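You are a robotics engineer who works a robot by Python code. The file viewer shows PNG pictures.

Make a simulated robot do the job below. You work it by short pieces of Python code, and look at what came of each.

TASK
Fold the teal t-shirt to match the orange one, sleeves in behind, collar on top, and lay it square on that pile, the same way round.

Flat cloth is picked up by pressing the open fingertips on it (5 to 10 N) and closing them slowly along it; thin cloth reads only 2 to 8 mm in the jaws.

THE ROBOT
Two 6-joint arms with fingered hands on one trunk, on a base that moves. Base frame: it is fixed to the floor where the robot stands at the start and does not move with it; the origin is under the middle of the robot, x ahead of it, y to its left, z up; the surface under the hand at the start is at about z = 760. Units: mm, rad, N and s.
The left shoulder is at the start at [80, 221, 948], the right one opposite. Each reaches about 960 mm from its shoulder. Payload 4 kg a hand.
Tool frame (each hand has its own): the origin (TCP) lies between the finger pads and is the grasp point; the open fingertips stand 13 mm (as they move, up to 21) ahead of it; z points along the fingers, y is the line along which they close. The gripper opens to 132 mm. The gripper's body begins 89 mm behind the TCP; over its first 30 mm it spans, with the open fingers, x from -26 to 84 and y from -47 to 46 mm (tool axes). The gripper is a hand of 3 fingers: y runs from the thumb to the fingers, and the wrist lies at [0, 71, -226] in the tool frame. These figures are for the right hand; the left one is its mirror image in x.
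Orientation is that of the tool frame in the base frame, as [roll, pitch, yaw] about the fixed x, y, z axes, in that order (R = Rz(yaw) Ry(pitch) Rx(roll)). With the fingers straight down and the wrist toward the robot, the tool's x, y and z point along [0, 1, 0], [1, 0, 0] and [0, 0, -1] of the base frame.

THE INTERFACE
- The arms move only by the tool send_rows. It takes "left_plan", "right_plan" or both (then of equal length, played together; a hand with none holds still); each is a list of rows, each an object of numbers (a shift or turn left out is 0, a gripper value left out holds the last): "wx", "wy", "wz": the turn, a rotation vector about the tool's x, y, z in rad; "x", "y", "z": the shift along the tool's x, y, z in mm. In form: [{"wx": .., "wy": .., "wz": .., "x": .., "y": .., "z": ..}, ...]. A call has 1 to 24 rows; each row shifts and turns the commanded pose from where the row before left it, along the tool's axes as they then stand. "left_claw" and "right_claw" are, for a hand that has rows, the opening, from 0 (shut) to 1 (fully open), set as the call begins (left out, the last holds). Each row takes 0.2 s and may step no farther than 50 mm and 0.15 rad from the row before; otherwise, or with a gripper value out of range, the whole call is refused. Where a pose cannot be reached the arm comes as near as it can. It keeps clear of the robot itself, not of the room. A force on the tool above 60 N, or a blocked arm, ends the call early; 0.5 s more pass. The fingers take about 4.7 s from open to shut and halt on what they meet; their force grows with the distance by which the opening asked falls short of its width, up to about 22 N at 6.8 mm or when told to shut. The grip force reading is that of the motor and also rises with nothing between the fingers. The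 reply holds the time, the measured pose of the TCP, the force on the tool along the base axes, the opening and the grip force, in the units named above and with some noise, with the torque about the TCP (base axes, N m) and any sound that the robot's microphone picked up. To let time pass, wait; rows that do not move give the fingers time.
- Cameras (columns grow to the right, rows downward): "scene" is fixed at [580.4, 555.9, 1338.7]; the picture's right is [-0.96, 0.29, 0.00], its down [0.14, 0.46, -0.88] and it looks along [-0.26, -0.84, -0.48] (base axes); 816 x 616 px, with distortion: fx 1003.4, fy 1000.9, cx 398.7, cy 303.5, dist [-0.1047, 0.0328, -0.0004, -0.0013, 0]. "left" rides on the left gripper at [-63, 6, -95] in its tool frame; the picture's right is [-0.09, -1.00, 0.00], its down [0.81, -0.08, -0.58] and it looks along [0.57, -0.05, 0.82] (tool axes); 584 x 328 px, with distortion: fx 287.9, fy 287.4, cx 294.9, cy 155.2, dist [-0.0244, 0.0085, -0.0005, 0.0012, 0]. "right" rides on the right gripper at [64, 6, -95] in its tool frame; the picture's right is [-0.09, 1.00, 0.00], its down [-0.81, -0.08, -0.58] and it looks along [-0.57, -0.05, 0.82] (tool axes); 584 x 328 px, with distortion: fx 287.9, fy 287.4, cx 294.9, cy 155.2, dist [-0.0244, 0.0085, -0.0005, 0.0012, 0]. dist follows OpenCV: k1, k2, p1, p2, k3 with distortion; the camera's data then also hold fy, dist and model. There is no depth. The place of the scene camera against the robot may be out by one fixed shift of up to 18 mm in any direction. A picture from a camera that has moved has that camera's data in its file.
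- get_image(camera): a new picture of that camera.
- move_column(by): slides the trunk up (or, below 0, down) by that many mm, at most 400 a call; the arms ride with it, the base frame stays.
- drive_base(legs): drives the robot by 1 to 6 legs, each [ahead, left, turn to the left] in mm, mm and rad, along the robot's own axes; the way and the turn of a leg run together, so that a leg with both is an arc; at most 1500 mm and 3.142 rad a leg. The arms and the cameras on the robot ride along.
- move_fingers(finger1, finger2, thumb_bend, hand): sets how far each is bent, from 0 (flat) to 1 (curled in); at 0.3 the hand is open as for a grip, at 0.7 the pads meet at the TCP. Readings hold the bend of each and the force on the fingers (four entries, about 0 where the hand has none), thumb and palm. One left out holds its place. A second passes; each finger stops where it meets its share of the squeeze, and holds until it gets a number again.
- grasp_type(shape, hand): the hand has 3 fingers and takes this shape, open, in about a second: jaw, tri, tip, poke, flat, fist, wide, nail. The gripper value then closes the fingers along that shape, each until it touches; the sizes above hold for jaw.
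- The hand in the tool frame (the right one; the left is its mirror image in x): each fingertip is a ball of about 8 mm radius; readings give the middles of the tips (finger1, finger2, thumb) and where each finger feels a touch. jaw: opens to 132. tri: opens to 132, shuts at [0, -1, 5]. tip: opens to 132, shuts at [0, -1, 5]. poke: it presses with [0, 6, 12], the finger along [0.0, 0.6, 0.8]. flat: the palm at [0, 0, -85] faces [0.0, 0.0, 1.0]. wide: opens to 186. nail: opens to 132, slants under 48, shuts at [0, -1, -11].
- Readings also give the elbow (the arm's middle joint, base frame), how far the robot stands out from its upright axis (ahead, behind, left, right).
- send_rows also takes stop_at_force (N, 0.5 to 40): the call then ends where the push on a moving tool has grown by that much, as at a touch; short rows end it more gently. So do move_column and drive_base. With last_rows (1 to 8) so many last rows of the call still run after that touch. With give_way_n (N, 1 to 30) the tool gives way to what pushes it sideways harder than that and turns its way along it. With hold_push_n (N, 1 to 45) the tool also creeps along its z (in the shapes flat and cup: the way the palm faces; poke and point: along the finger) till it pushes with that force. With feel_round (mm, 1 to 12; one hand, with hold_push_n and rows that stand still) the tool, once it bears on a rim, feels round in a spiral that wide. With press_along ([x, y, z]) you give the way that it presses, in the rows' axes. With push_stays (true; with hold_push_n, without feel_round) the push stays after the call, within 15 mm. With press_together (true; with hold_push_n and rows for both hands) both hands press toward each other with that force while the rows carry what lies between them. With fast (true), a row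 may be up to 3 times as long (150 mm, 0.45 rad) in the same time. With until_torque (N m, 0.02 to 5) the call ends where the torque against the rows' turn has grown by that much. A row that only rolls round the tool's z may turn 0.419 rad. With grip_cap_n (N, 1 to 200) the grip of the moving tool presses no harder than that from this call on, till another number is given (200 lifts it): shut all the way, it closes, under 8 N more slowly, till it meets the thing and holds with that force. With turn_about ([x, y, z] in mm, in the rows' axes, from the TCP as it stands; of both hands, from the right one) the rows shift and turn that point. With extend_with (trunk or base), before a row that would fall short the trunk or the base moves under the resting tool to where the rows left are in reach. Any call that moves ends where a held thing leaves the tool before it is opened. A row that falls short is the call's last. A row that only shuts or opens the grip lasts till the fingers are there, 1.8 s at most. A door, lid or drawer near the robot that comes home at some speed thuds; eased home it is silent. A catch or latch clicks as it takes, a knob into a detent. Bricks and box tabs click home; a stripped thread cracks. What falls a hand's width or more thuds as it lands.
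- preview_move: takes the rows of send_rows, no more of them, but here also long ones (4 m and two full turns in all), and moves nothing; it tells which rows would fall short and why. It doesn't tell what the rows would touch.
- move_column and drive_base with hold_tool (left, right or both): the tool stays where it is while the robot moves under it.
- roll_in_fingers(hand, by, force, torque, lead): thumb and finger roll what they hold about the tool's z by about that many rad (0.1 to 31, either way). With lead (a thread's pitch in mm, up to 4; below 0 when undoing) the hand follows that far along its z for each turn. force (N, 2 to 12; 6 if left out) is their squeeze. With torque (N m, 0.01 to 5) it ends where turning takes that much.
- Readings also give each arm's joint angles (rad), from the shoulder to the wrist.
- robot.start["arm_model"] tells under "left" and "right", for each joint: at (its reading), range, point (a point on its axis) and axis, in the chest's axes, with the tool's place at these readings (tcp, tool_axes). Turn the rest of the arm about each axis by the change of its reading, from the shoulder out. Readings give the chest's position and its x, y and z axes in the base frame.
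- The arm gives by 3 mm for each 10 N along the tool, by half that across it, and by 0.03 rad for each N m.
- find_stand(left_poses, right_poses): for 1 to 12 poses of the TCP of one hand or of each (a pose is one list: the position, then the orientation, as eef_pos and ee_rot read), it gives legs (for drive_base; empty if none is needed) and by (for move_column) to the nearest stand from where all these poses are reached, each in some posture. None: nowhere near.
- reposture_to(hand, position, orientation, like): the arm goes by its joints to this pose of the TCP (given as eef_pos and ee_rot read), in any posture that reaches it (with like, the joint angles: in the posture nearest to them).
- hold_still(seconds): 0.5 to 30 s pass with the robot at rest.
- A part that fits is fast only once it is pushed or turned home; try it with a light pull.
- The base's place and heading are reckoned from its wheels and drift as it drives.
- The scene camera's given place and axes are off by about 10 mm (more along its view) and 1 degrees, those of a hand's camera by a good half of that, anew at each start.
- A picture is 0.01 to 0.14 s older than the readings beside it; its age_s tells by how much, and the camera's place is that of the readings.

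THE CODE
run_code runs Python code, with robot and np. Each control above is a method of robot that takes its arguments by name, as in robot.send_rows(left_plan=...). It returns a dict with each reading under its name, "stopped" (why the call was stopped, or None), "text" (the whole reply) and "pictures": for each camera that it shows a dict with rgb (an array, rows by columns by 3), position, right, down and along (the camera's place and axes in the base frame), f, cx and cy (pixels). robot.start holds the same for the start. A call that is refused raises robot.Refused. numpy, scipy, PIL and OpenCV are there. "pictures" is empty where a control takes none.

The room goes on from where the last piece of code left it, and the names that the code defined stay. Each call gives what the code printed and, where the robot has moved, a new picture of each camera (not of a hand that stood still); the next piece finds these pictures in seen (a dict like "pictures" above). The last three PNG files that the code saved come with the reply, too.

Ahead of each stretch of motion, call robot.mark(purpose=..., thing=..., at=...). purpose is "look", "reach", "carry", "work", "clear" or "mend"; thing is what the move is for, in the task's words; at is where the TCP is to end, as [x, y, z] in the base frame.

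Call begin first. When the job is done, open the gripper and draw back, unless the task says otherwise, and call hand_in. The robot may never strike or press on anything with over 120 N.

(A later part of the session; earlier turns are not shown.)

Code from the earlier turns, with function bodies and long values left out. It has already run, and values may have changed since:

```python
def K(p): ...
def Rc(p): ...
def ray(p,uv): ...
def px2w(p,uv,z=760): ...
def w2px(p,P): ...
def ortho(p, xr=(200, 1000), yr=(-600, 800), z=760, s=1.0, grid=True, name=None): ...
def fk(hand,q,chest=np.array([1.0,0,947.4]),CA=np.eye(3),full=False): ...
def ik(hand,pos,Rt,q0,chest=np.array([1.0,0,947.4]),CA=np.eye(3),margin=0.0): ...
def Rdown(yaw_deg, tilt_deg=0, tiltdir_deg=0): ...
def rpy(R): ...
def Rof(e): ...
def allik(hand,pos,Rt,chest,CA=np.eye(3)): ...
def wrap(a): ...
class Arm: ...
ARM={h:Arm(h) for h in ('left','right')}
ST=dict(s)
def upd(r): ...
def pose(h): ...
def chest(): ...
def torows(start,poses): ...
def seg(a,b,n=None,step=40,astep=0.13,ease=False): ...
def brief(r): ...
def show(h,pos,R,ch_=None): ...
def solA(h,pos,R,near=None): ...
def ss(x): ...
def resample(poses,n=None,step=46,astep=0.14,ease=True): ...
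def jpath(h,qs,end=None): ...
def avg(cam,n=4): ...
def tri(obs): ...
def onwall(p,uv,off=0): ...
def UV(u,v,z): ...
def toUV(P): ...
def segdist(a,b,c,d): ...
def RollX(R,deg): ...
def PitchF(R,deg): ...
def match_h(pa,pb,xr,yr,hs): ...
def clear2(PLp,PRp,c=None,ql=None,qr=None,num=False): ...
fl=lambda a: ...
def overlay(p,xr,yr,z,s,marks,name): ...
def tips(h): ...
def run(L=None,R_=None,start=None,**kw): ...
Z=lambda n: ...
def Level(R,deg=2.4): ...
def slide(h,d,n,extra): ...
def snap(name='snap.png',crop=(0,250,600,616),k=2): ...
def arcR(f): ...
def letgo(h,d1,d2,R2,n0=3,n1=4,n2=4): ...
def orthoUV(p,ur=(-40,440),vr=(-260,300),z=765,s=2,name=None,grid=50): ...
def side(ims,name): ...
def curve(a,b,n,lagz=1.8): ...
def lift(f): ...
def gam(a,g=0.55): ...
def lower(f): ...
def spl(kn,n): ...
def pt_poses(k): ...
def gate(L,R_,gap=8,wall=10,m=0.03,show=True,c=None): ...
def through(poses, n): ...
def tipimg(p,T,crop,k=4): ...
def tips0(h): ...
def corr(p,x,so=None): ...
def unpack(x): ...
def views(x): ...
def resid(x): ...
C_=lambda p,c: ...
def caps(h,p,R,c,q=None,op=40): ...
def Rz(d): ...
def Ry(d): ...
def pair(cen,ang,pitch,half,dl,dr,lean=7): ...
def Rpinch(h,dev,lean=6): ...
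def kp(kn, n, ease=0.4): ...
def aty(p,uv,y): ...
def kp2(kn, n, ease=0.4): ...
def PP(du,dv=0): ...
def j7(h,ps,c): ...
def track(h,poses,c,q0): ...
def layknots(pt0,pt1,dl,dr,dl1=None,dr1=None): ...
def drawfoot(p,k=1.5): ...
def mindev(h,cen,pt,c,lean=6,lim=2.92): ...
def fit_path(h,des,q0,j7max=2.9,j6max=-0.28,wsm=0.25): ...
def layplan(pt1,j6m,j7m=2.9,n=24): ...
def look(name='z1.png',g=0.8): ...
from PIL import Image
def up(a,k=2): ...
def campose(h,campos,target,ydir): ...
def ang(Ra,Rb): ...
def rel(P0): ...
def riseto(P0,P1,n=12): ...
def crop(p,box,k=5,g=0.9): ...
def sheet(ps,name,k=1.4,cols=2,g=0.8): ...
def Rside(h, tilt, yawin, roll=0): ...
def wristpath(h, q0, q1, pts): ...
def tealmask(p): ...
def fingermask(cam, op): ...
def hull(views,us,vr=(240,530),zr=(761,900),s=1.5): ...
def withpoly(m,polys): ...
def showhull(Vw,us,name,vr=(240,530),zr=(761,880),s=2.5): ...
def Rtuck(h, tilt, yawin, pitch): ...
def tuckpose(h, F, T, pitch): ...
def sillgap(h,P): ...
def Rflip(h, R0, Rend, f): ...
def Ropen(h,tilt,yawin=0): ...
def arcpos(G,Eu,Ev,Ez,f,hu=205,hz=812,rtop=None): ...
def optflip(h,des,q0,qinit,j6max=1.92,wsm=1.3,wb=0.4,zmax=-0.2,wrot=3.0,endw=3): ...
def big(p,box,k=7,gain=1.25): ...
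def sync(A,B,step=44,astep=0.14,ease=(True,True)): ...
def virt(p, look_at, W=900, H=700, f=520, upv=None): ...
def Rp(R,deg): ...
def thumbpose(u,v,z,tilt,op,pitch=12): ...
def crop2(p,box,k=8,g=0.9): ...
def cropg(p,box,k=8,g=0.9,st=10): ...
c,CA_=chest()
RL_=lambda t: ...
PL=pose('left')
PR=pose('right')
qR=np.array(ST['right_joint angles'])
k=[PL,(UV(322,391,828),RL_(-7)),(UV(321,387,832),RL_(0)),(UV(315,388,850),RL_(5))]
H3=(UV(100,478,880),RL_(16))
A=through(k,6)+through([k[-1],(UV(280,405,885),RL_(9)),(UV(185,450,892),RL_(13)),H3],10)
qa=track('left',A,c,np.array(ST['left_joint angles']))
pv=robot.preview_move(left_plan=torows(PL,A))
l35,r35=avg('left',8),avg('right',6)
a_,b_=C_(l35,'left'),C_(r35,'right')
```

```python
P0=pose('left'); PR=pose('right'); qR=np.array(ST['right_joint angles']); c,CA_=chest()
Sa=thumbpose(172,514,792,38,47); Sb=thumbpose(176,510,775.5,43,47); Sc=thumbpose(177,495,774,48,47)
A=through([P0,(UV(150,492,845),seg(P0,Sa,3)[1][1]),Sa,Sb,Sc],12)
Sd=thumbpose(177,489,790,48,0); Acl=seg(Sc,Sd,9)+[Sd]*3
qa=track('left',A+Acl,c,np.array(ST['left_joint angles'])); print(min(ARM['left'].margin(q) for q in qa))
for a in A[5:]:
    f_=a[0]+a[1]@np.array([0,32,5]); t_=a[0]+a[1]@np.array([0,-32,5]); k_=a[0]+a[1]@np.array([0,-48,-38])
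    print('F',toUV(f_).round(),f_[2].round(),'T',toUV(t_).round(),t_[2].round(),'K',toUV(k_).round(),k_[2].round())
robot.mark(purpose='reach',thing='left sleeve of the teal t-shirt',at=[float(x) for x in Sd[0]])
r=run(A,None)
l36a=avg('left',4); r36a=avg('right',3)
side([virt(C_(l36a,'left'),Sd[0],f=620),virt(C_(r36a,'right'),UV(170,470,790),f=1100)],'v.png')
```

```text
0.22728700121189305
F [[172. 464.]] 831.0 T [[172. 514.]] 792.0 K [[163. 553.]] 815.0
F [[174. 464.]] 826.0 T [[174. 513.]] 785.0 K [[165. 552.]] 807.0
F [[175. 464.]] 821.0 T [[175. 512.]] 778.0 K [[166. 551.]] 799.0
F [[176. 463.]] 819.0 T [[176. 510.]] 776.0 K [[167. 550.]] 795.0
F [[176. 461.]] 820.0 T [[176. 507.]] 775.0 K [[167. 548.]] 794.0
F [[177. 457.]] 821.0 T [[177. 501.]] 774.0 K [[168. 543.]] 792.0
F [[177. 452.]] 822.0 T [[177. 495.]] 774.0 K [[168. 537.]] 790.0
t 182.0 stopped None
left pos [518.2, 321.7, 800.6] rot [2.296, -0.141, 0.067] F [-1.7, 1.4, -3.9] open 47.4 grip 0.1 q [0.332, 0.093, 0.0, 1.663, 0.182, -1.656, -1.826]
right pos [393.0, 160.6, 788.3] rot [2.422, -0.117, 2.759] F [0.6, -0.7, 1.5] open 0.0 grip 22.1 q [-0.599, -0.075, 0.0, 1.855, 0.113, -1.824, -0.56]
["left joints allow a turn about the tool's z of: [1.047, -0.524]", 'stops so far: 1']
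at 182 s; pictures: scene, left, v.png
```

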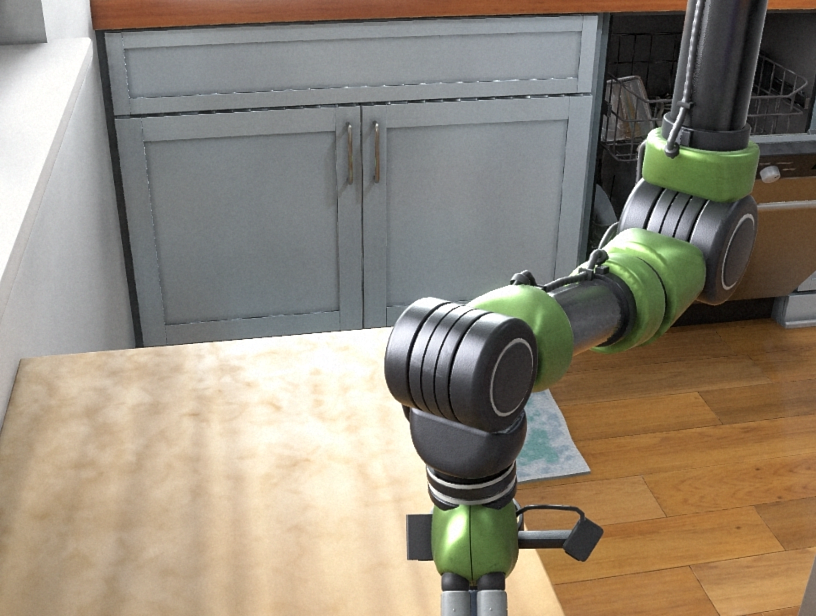

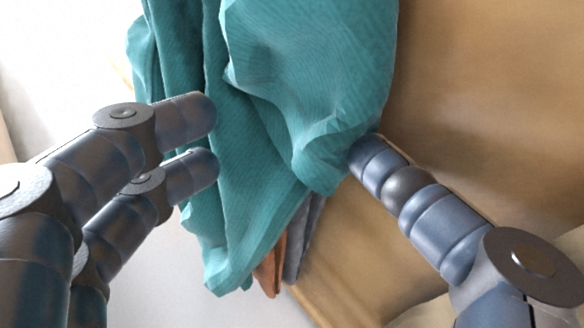

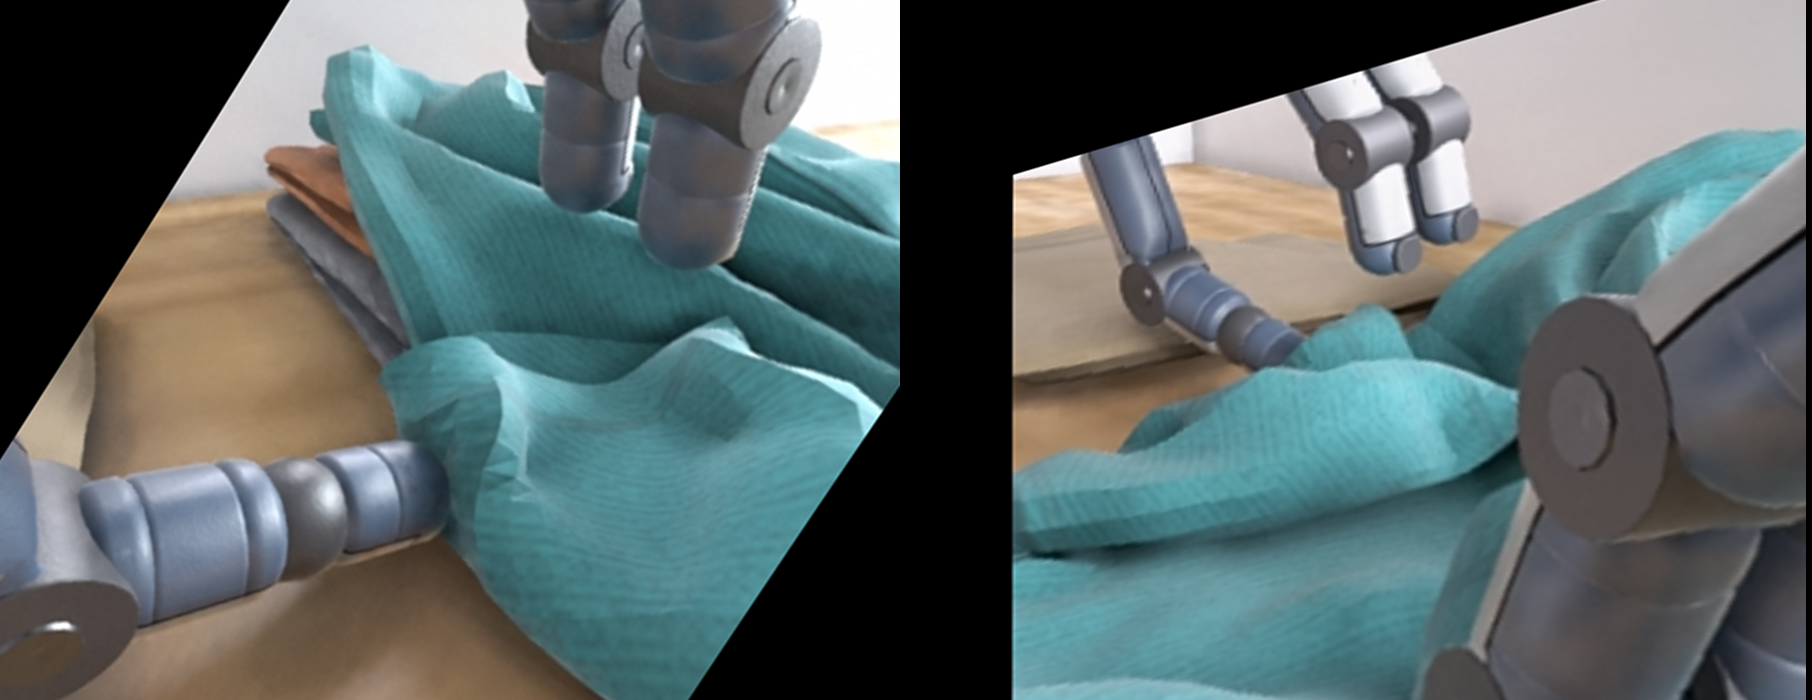

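```python
ks=[(495,775,42),(496,776,35),(496,777,29),(496,777,24),(495,777.5,22),(493,778,22),(491,779,22),(489,779.5,22),(488,780,22)]
Acl=[thumbpose(177,v,z,t,max(0,47-5.6*(i+1))) for i,(v,z,t) in enumerate(ks)]; Acl+=[Acl[-1]]*3
qa=track('left',Acl,c,np.array(ST['left_joint angles'])); print(min(ARM['left'].margin(q) for q in qa))
robot.mark(purpose='reach',thing='left sleeve of the teal t-shirt',at=[float(x) for x in Acl[-1][0]])
r=run(Acl,None,left_claw=0.0)
l36=avg('left',4); r36=avg('right',3)
side([virt(C_(l36,'left'),Acl[-1][0],f=620),virt(C_(r36,'right'),UV(170,470,790),f=1100)],'v.png')
```

```text
0.36802232358386333
t 184.7 stopped None
left pos [518.5, 326.0, 787.7] rot [2.747, -0.191, -0.01] F [-3.3, 0.1, -3.7] open 0.0 grip 22.0 q [0.108, 0.023, 0.0, 1.796, -0.278, -1.59, -1.7]
right pos [393.0, 160.5, 788.2] rot [2.422, -0.117, 2.759] F [0.3, -0.8, 1.6] open 0.0 grip 22.1 q [-0.597, -0.075, 0.0, 1.855, 0.113, -1.824, -0.56]
["left joints allow a turn about the tool's z of: [1.047, -0.698]", 'stops so far: 1']
at 185 s; pictures: scene, left, v.png
```

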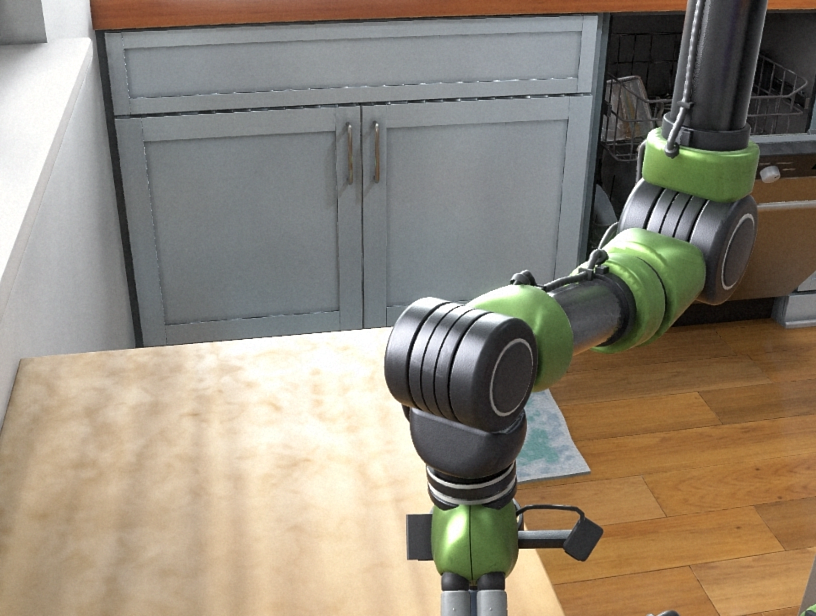

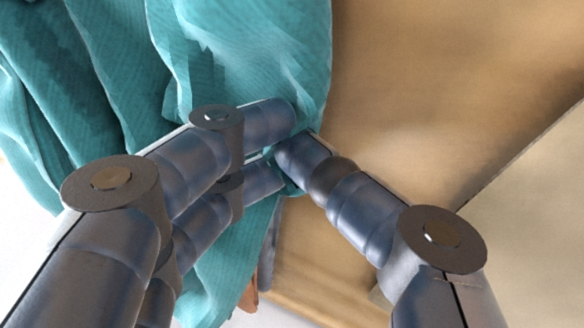

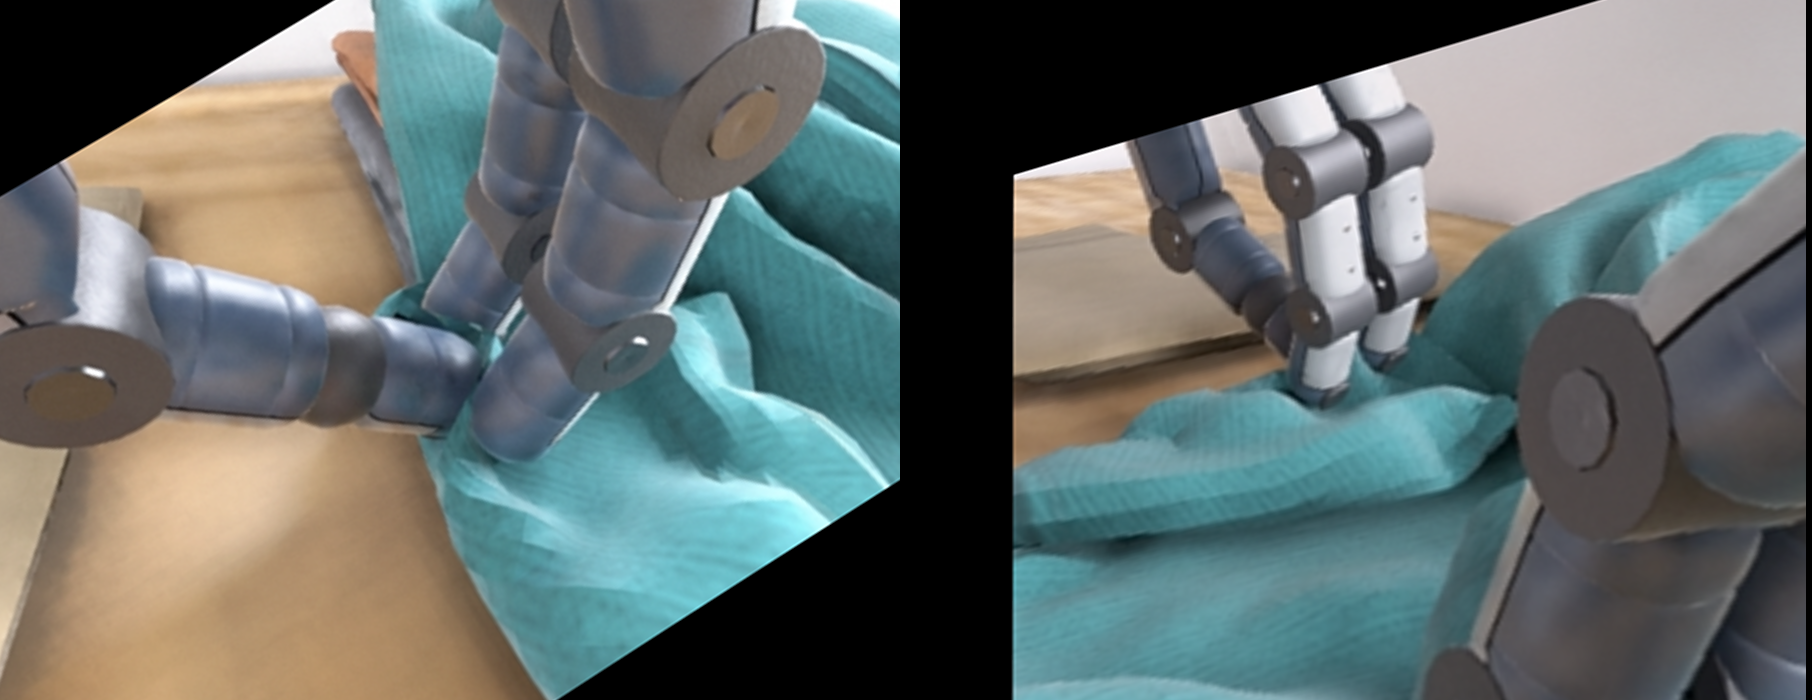

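```python
P0=pose('left')
T=(UV(176,538,818),RL_(26))
A=through([P0,(UV(176,503,803),seg(P0,T,2)[0][1]),T],8)
robot.mark(purpose='work',thing='left sleeve of the teal t-shirt',at=[float(x) for x in T[0]])
r=run(A,None)
l37=avg('left',4); r37=avg('right',4)
side([virt(C_(l37,'left'),UV(220,470,800),f=480),virt(C_(r37,'right'),UV(170,440,790),f=760)],'v.png')
```

```text
t 187.3 stopped None
left pos [524.2, 381.8, 818.2] rot [2.687, -0.246, -0.054] F [-4.1, -1.7, -5.1] open 0.0 grip 21.6 q [0.291, 0.061, 0.0, 1.829, -0.147, -1.576, -1.913]
right pos [393.3, 161.3, 788.3] rot [2.42, -0.117, 2.76] F [1.2, 1.0, 1.5] open 0.0 grip 22.0 q [-0.599, -0.073, 0.0, 1.854, 0.113, -1.822, -0.562]
["left joints allow a turn about the tool's z of: [0.873, -0.698]", 'stops so far: 1']
at 188 s; pictures: scene, left, v.png
```

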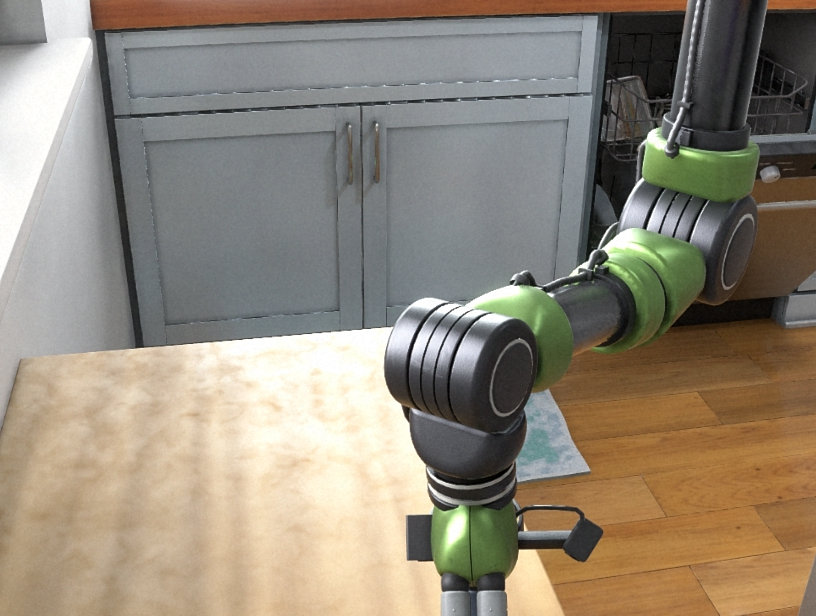

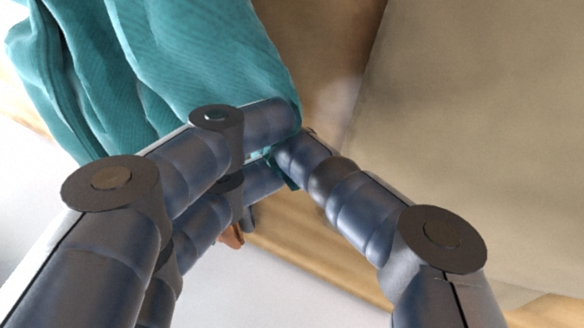

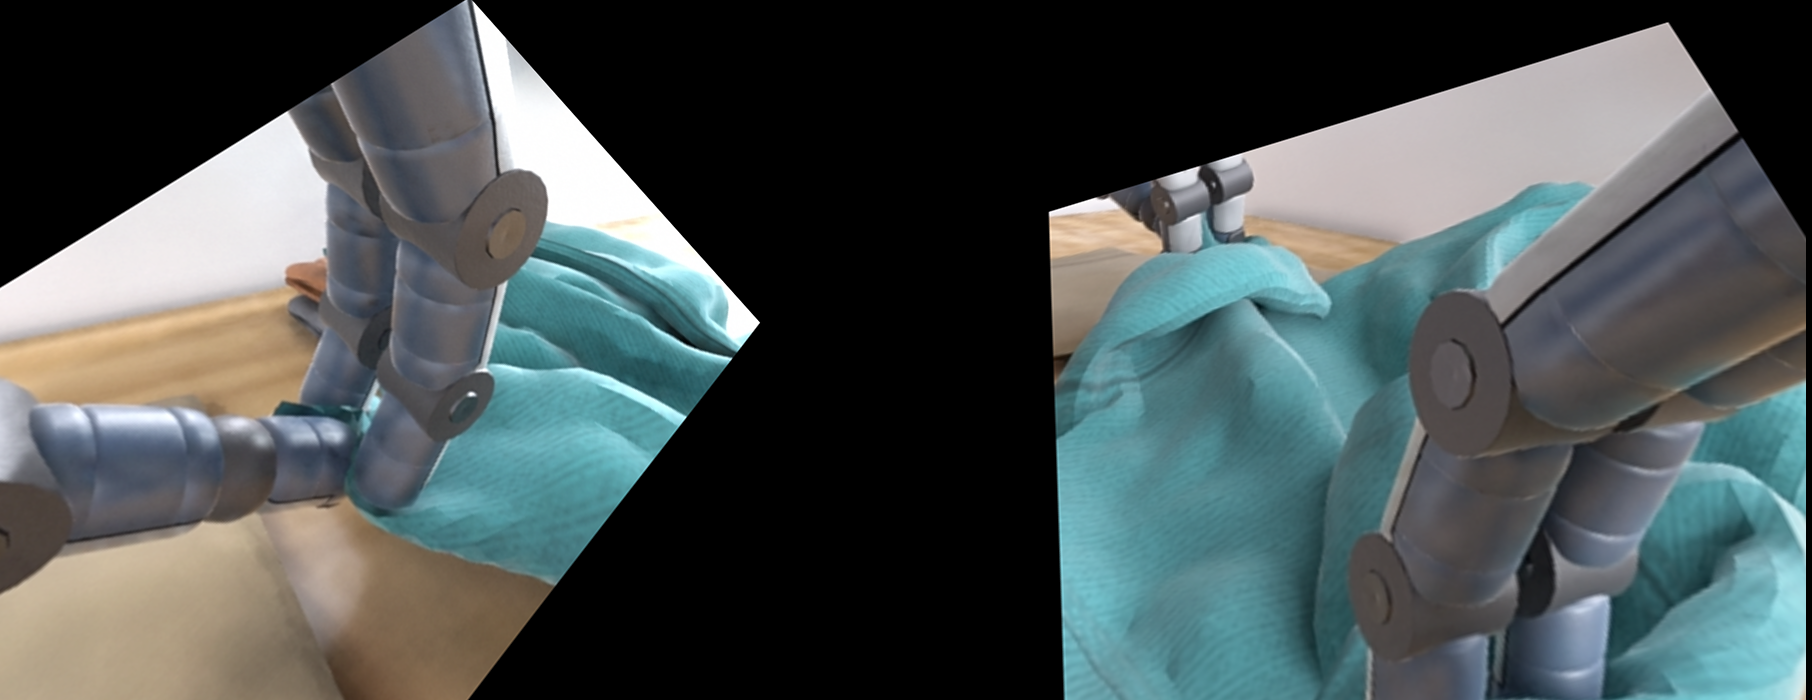

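```python
a_=C_(l37,'left'); print(toUV(np.array(a_['position'])),a_['position'])
side([cropg(l37,(0,0,230,190),5,g=1.0,st=20),orthoUV(a_,(120,420),(260,560),z=812,s=3)],'zz.png')
side([orthoUV(C_(p,'right'),(40,300),(240,560),z=790,s=2.6) for p in (r35,r37)],'o1.png')
```

```text
[[ 96.82 570.34]] [448.12 421.22 877.78]
at 188 s; pictures: o1.png
```

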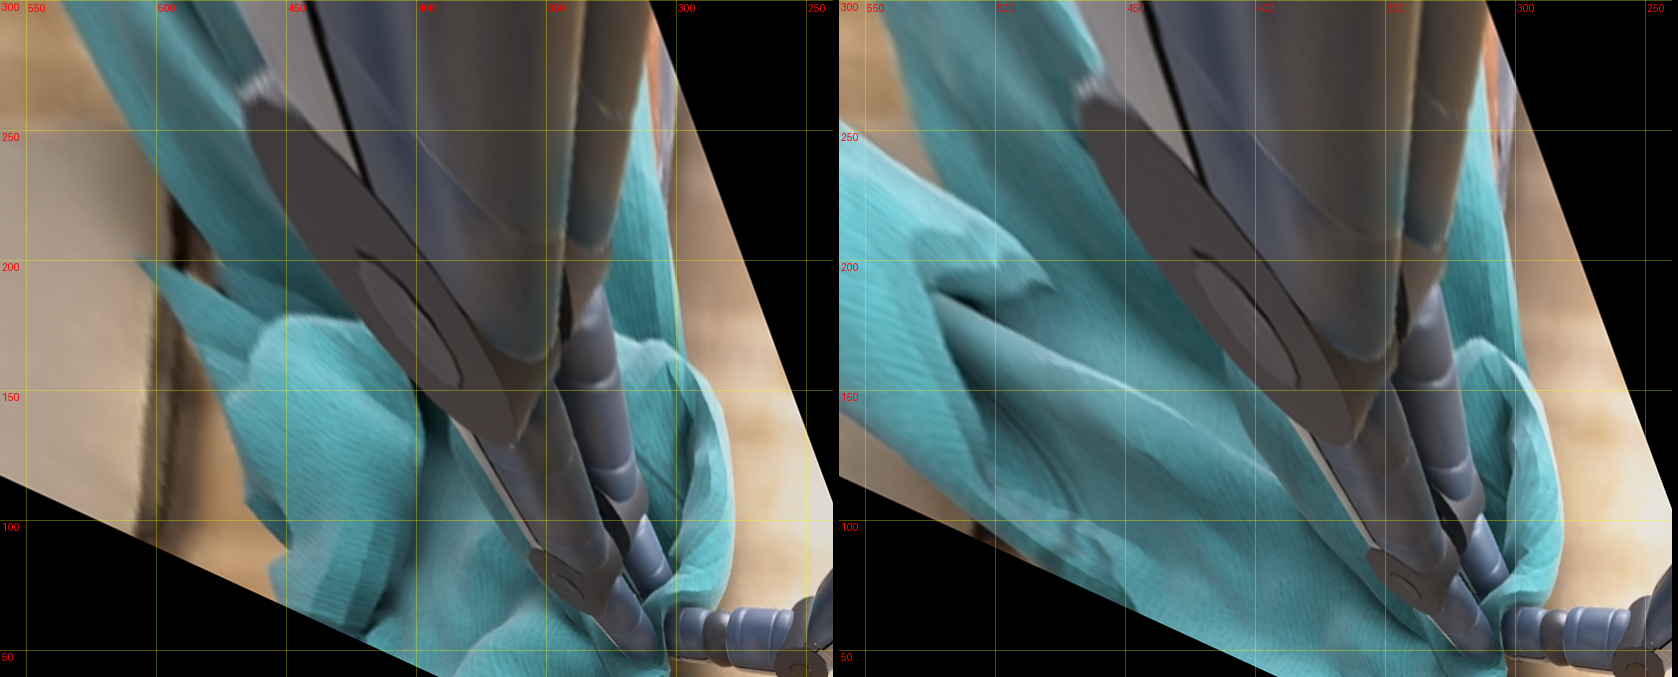

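```python
P0=pose('left'); PR=pose('right'); qR=np.array(ST['right_joint angles'])
kn=[P0,(UV(177,505,848),RL_(22)),(UV(179,462,860),RL_(15)),(UV(179,415,850),RL_(8)),(UV(176,378,826),RL_(2))]
A=through(kn,13); qa=track('left',A,c,np.array(ST['left_joint angles']))
print(min(ARM['left'].margin(q) for q in qa),clear2(A[-1],PR,c,qa[-1],qR))
pv=robot.preview_move(left_plan=torows(P0,A)); print(pv['text'])
assert 'every row is in reach' in pv['text'] and clear2(A[-1],PR,c,qa[-1],qR,num=True)[0]>15
robot.mark(purpose='work',thing='left sleeve of the teal t-shirt',at=[float(x) for x in A[-1][0]])
r=run(A,None)
l38=avg('left',6); r38=avg('right',4)
side([virt(C_(l38,'left'),UV(210,400,800),f=480),virt(C_(r38,'right'),UV(140,410,790),f=640)],'v.png')
orthoUV(C_(l38,'left'),(100,420),(240,540),z=808,s=2.6,name='o1.png')
```

```text
0.17840807111271006 gap 26 wr/wr mL 0.18 mR 0.19 wall 224 275
every row is in reach
left fingertips at the last pose, as now bent (base frame): [[500.0, 218.0, 816.0], [523.0, 216.0, 823.0], [511.0, 227.0, 821.0]]
t 191.3 stopped None
left pos [509.7, 222.2, 825.4] rot [3.109, -0.246, -0.058] F [-5.5, -1.5, -3.8] open 0.0 grip 22.4 q [-0.379, 0.038, 0.0, 1.859, -0.733, -1.827, -1.388]
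right pos [393.0, 160.3, 788.3] rot [2.422, -0.117, 2.759] F [0.5, -0.6, 1.6] open 0.0 grip 22.3 q [-0.599, -0.075, 0.0, 1.855, 0.113, -1.824, -0.56]
["left joints allow a turn about the tool's z of: [1.571, -0.175]", 'stops so far: 1']
at 191 s; pictures: scene, left, v.png, o1.png
```

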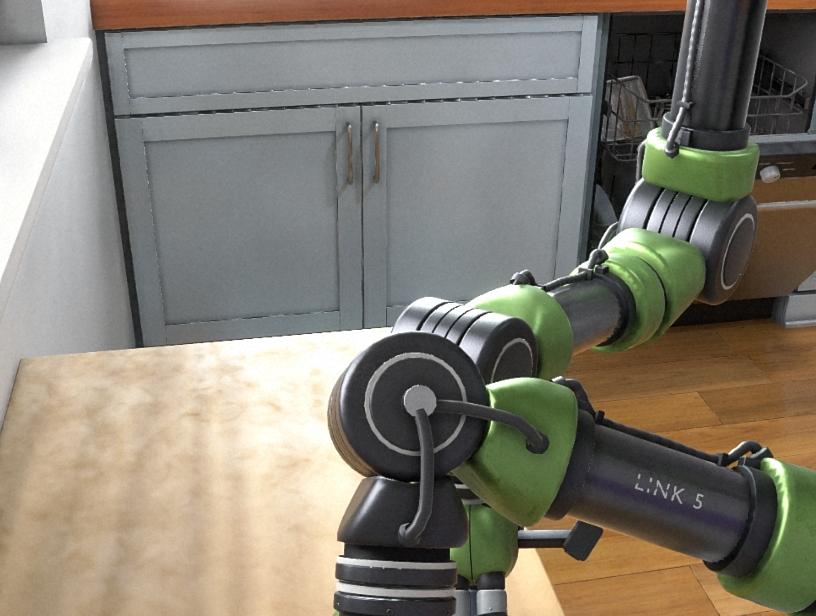

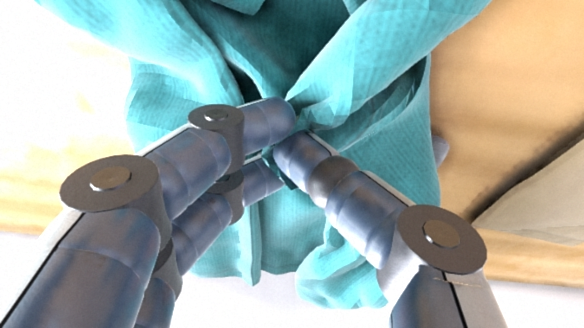

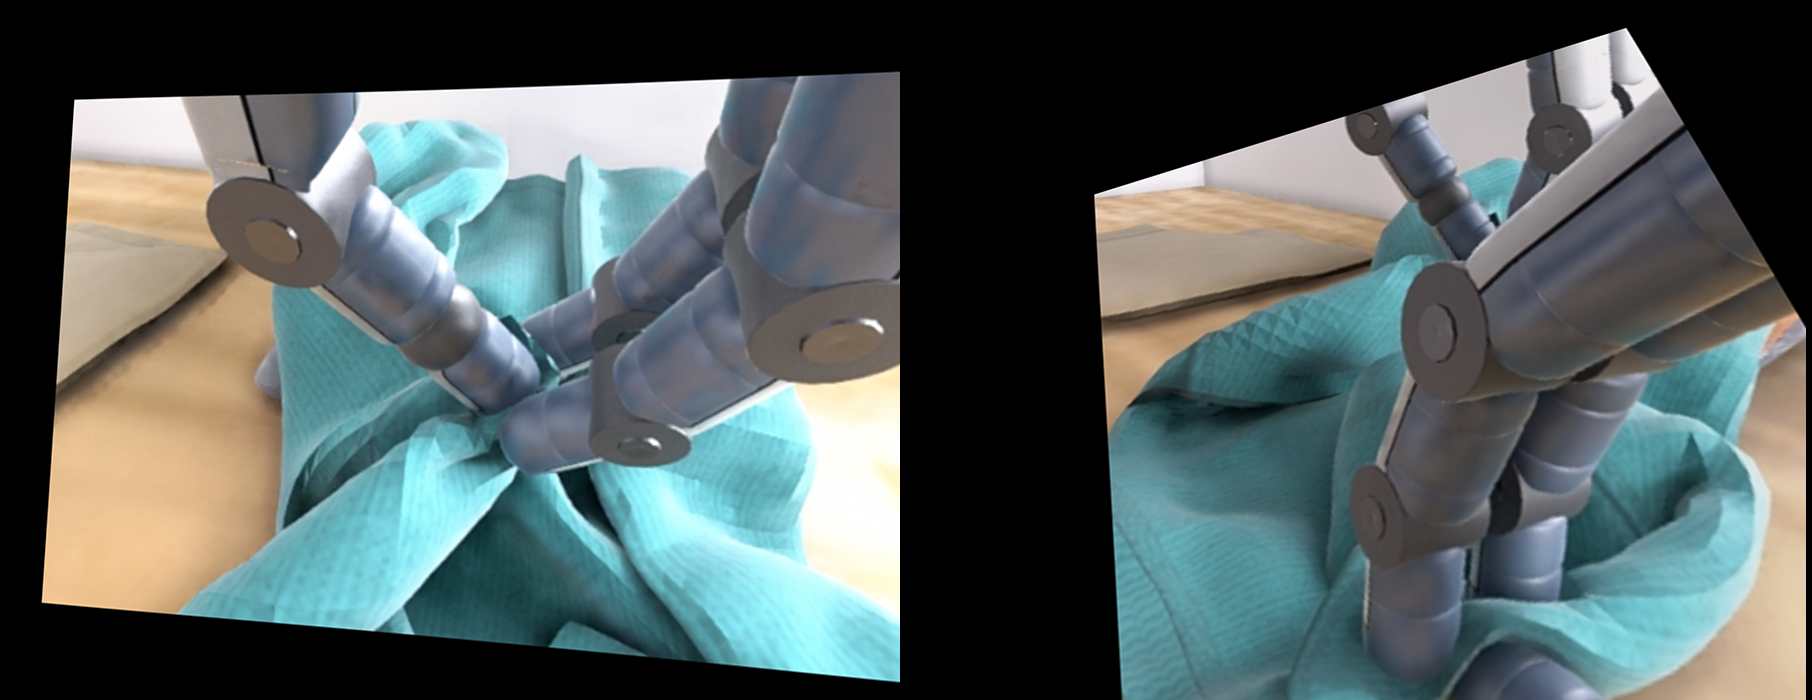

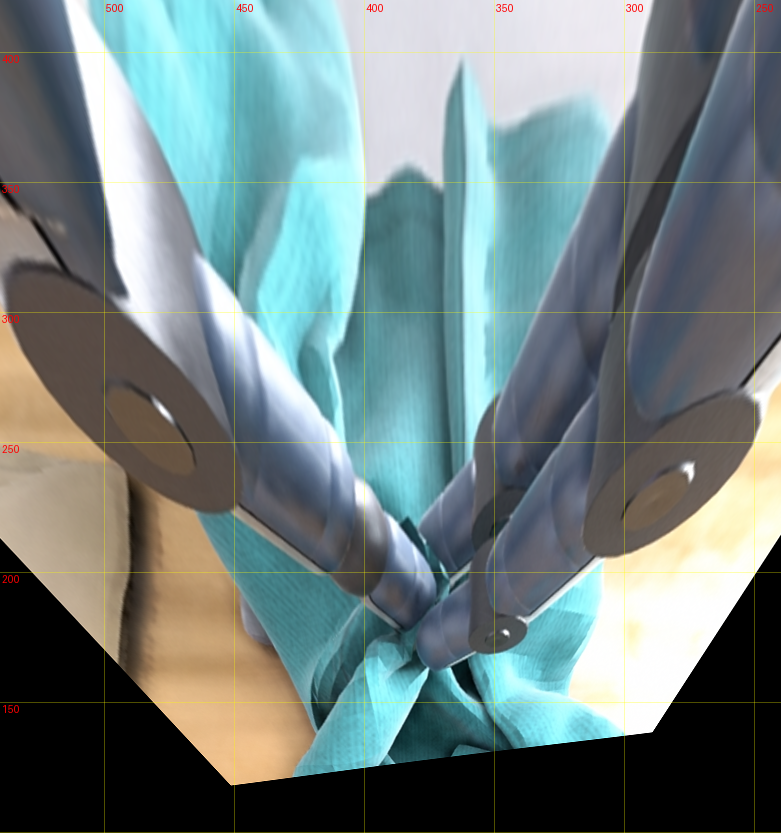

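```python
P0=pose('left'); PR=pose('right'); qR=np.array(ST['right_joint angles'])
T=(UV(172,410,808),RL_(0))
A=through([P0,(UV(175,392,815),RL_(0)),T],6)
robot.mark(purpose='work',thing='left sleeve of the teal t-shirt',at=[float(x) for x in T[0]])
r=run(A,None)
l39=avg('left',4); r39=avg('right',4)
side([virt(C_(l39,'left'),UV(200,420,800),f=480),virt(C_(r39,'right'),UV(140,410,790),f=640)],'v.png')
orthoUV(C_(l39,'left'),(100,420),(240,540),z=788,s=2.6,name='o1.png')
```

```text
t 193.1 stopped None
left pos [508.2, 255.0, 808.4] rot [3.142, -0.244, -0.058] F [-5.8, -1.5, -3.5] open 0.0 grip 22.2 q [-0.318, 0.005, 0.0, 1.84, -0.749, -1.758, -1.405]
right pos [393.0, 160.4, 788.3] rot [2.422, -0.117, 2.759] F [0.6, -0.9, 1.7] open 0.0 grip 21.8 q [-0.597, -0.075, 0.0, 1.855, 0.113, -1.824, -0.56]
["left joints allow a turn about the tool's z of: [1.396, -0.349]", 'stops so far: 1']
at 193 s; pictures: scene, left, v.png, o1.png
```

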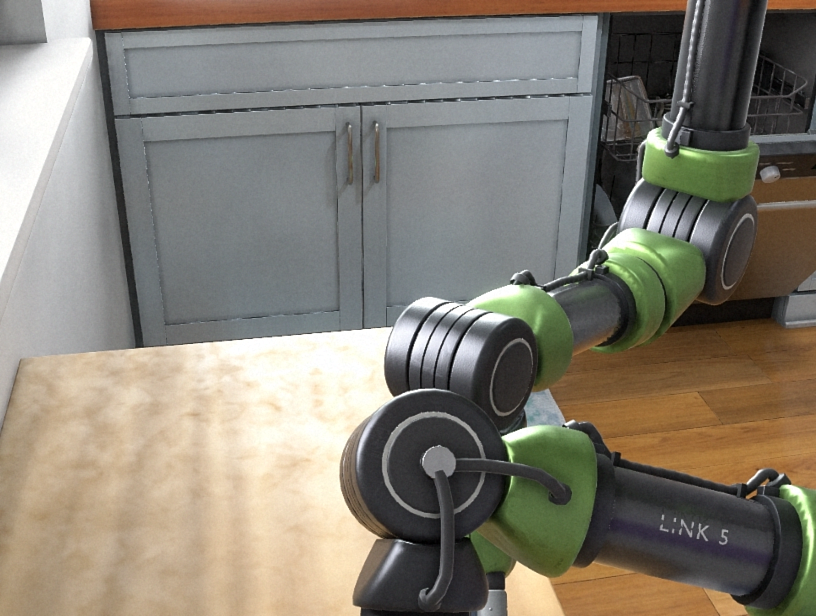

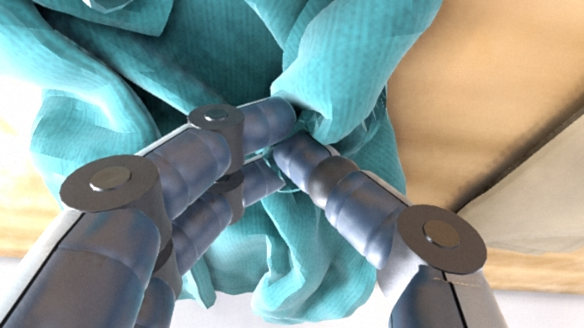

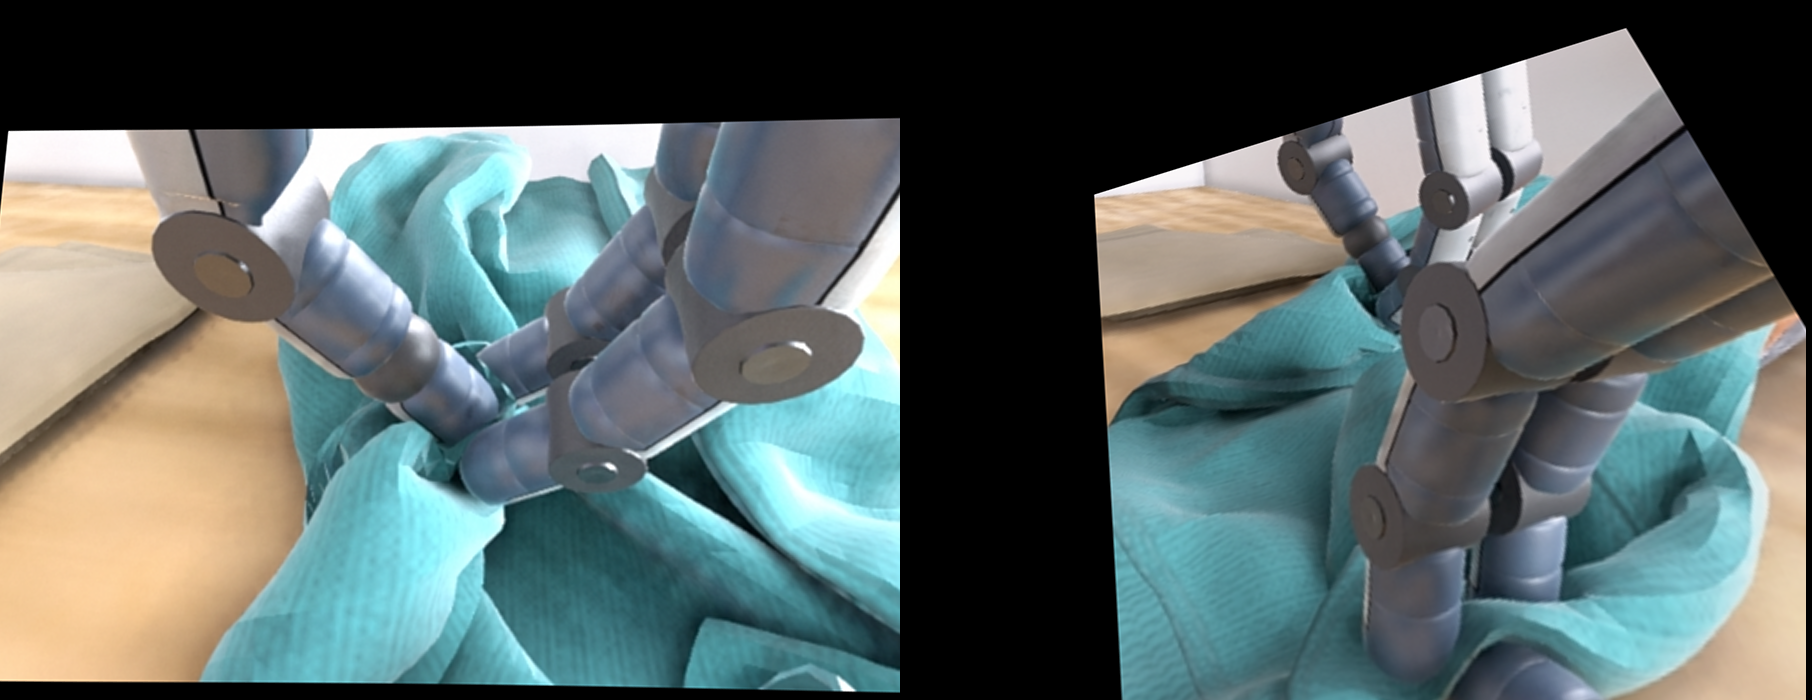

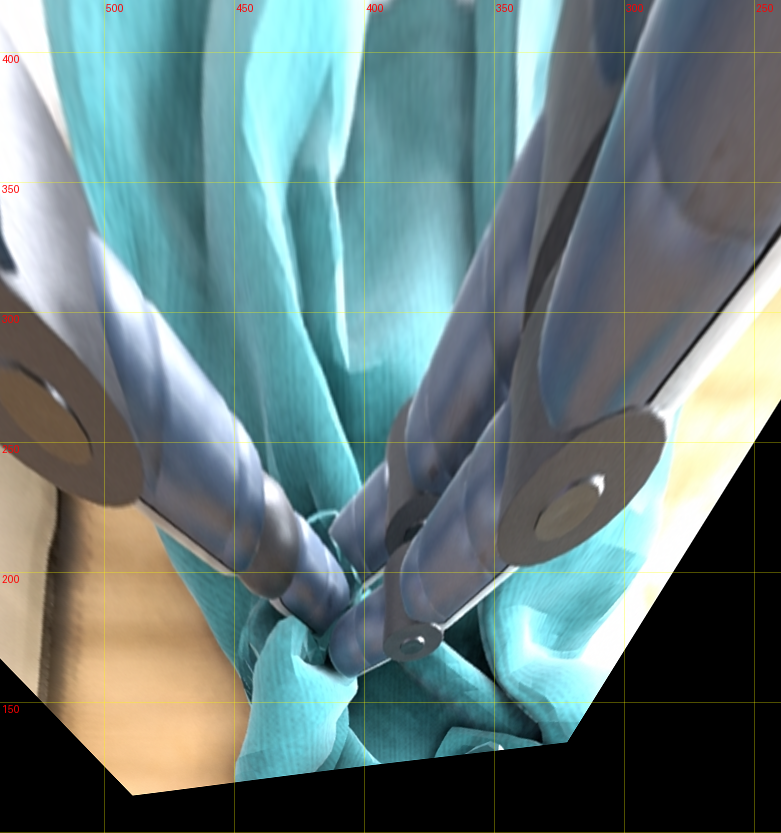

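```python
P0=pose('left'); PR=pose('right'); qR=np.array(ST['right_joint angles'])
H4=(UV(48,478,880),Rp(Rside('left',24,0,180),15))
k=[P0,(UV(172,408,810),RL_(1)),(UV(172,407,818),RL_(3)),(UV(168,410,842),RL_(6))]
A=through(k,6)+through([k[-1],(UV(135,432,875),RL_(12)),H4],8)
qa=track('left',A,c,np.array(ST['left_joint angles']))
print(min(ARM['left'].margin(q) for q in qa),min(clear2(a,PR,c,q,qR,num=True)[0] for a,q in zip(A,qa)))
pv=robot.preview_move(left_plan=torows(P0,A)); print(pv['text'])
assert 'every row is in reach' in pv['text']
robot.mark(purpose='reach',thing='left shoulder of the teal t-shirt',at=[float(x) for x in H4[0]])
r=run(A,None,left_claw=0.42)
l40,r40=avg('left',8),avg('right',6)
side([virt(C_(l40,'left'),UV(170,410,800),f=680),virt(C_(r40,'right'),UV(120,410,790),f=600)],'v.png')
orthoUV(C_(l40,'left'),(0,420),(240,560),z=795,s=2.6,name='o1.png')
```

```text
0.16629690728907454 42.6504443475136
every row is in reach
left fingertips at the last pose, as now bent (base frame): [[381.0, 327.0, 872.0], [403.0, 326.0, 879.0], [393.0, 336.0, 873.0]]
t 196.4 stopped None
left pos [391.9, 334.0, 879.8] rot [2.727, -0.262, -0.056] F [-2.9, 0.0, -4.0] open 55.7 grip 0.1 q [0.234, -0.279, 0.0, 2.354, -0.199, -1.738, -1.894]
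right pos [393.2, 160.5, 788.2] rot [2.422, -0.117, 2.759] F [1.2, -0.8, 1.9] open 0.0 grip 20.9 q [-0.597, -0.073, 0.0, 1.852, 0.113, -1.824, -0.562]
["left joints allow a turn about the tool's z of: [0.524, -0.349]", 'stops so far: 1']
at 196 s; pictures: scene, left, v.png, o1.png
```

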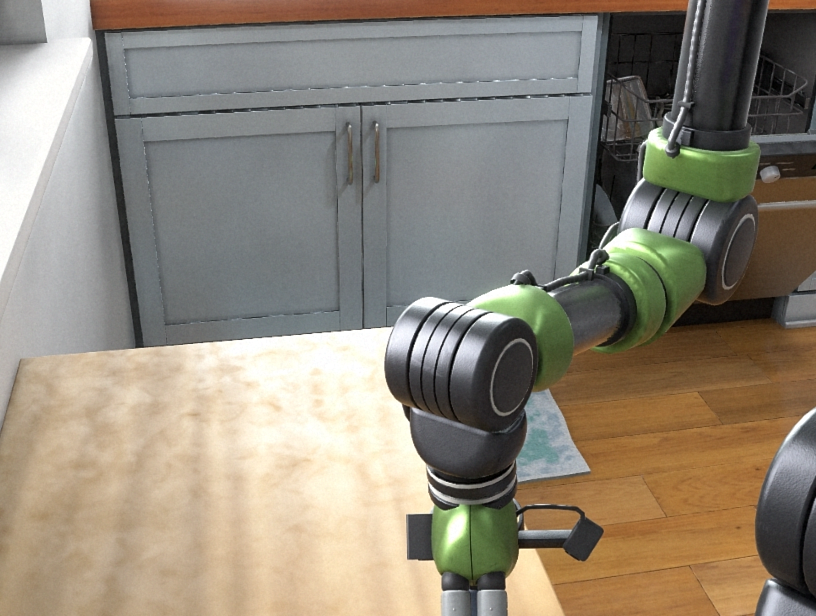

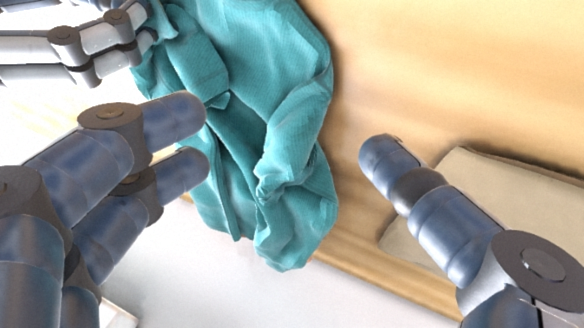

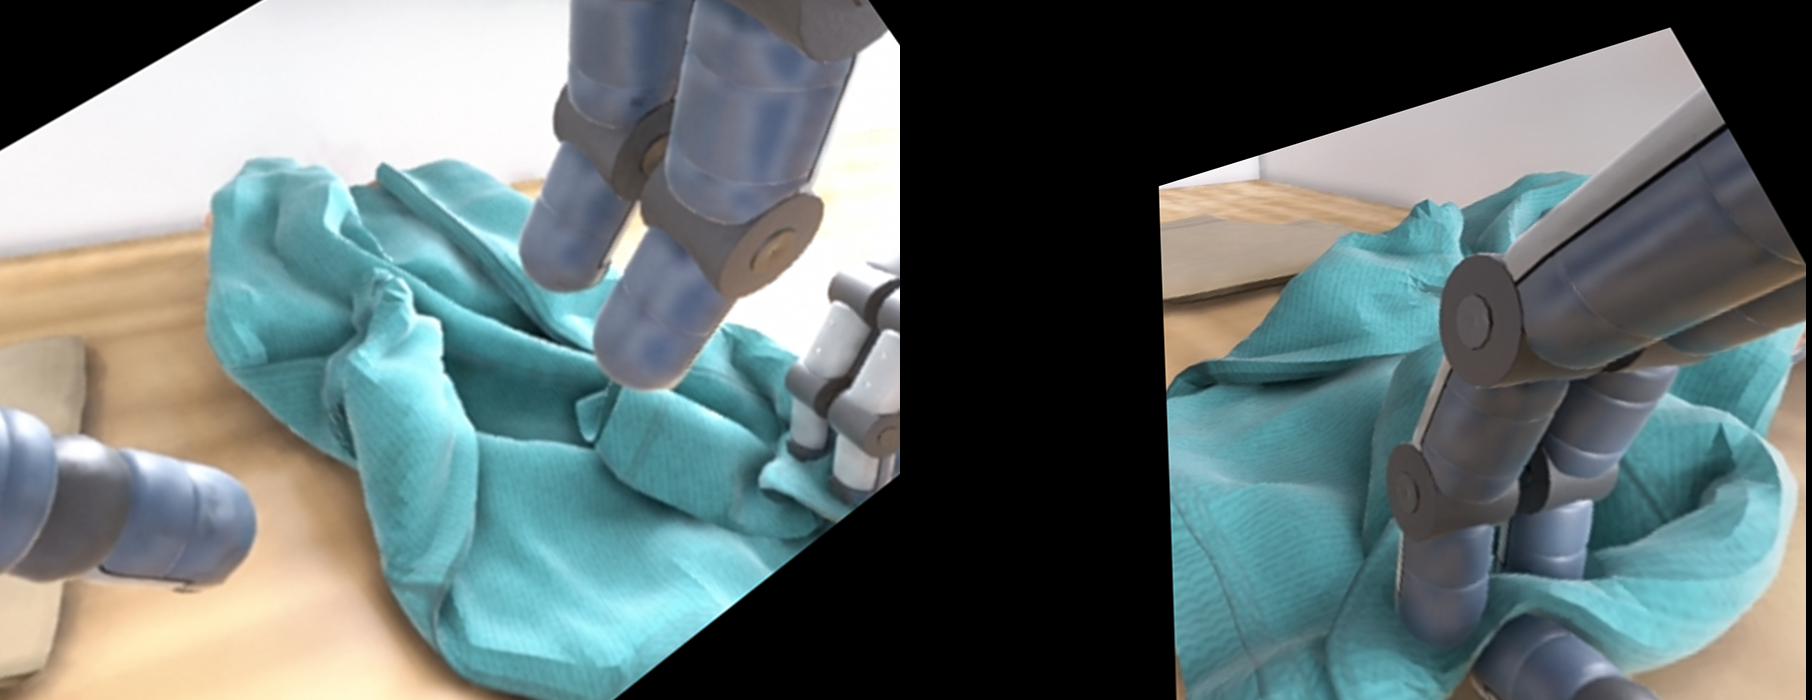

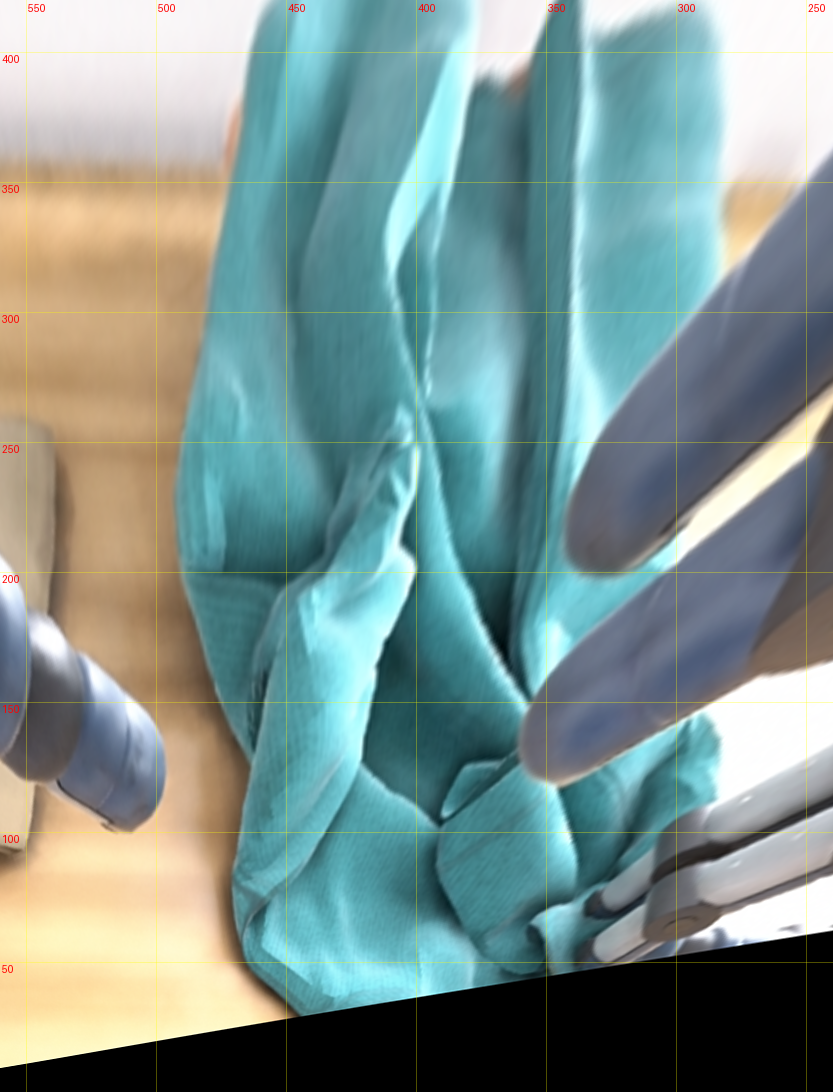

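```python
side([cropg(l40,(235,60,350,280),5,g=1.1),cropg(r40,(400,0,545,220),5)],'zz.png')
I=Image.open('zz.png'); I.save('z2.png')
```

```text
at 196 s; pictures: zz.png, z2.png
```

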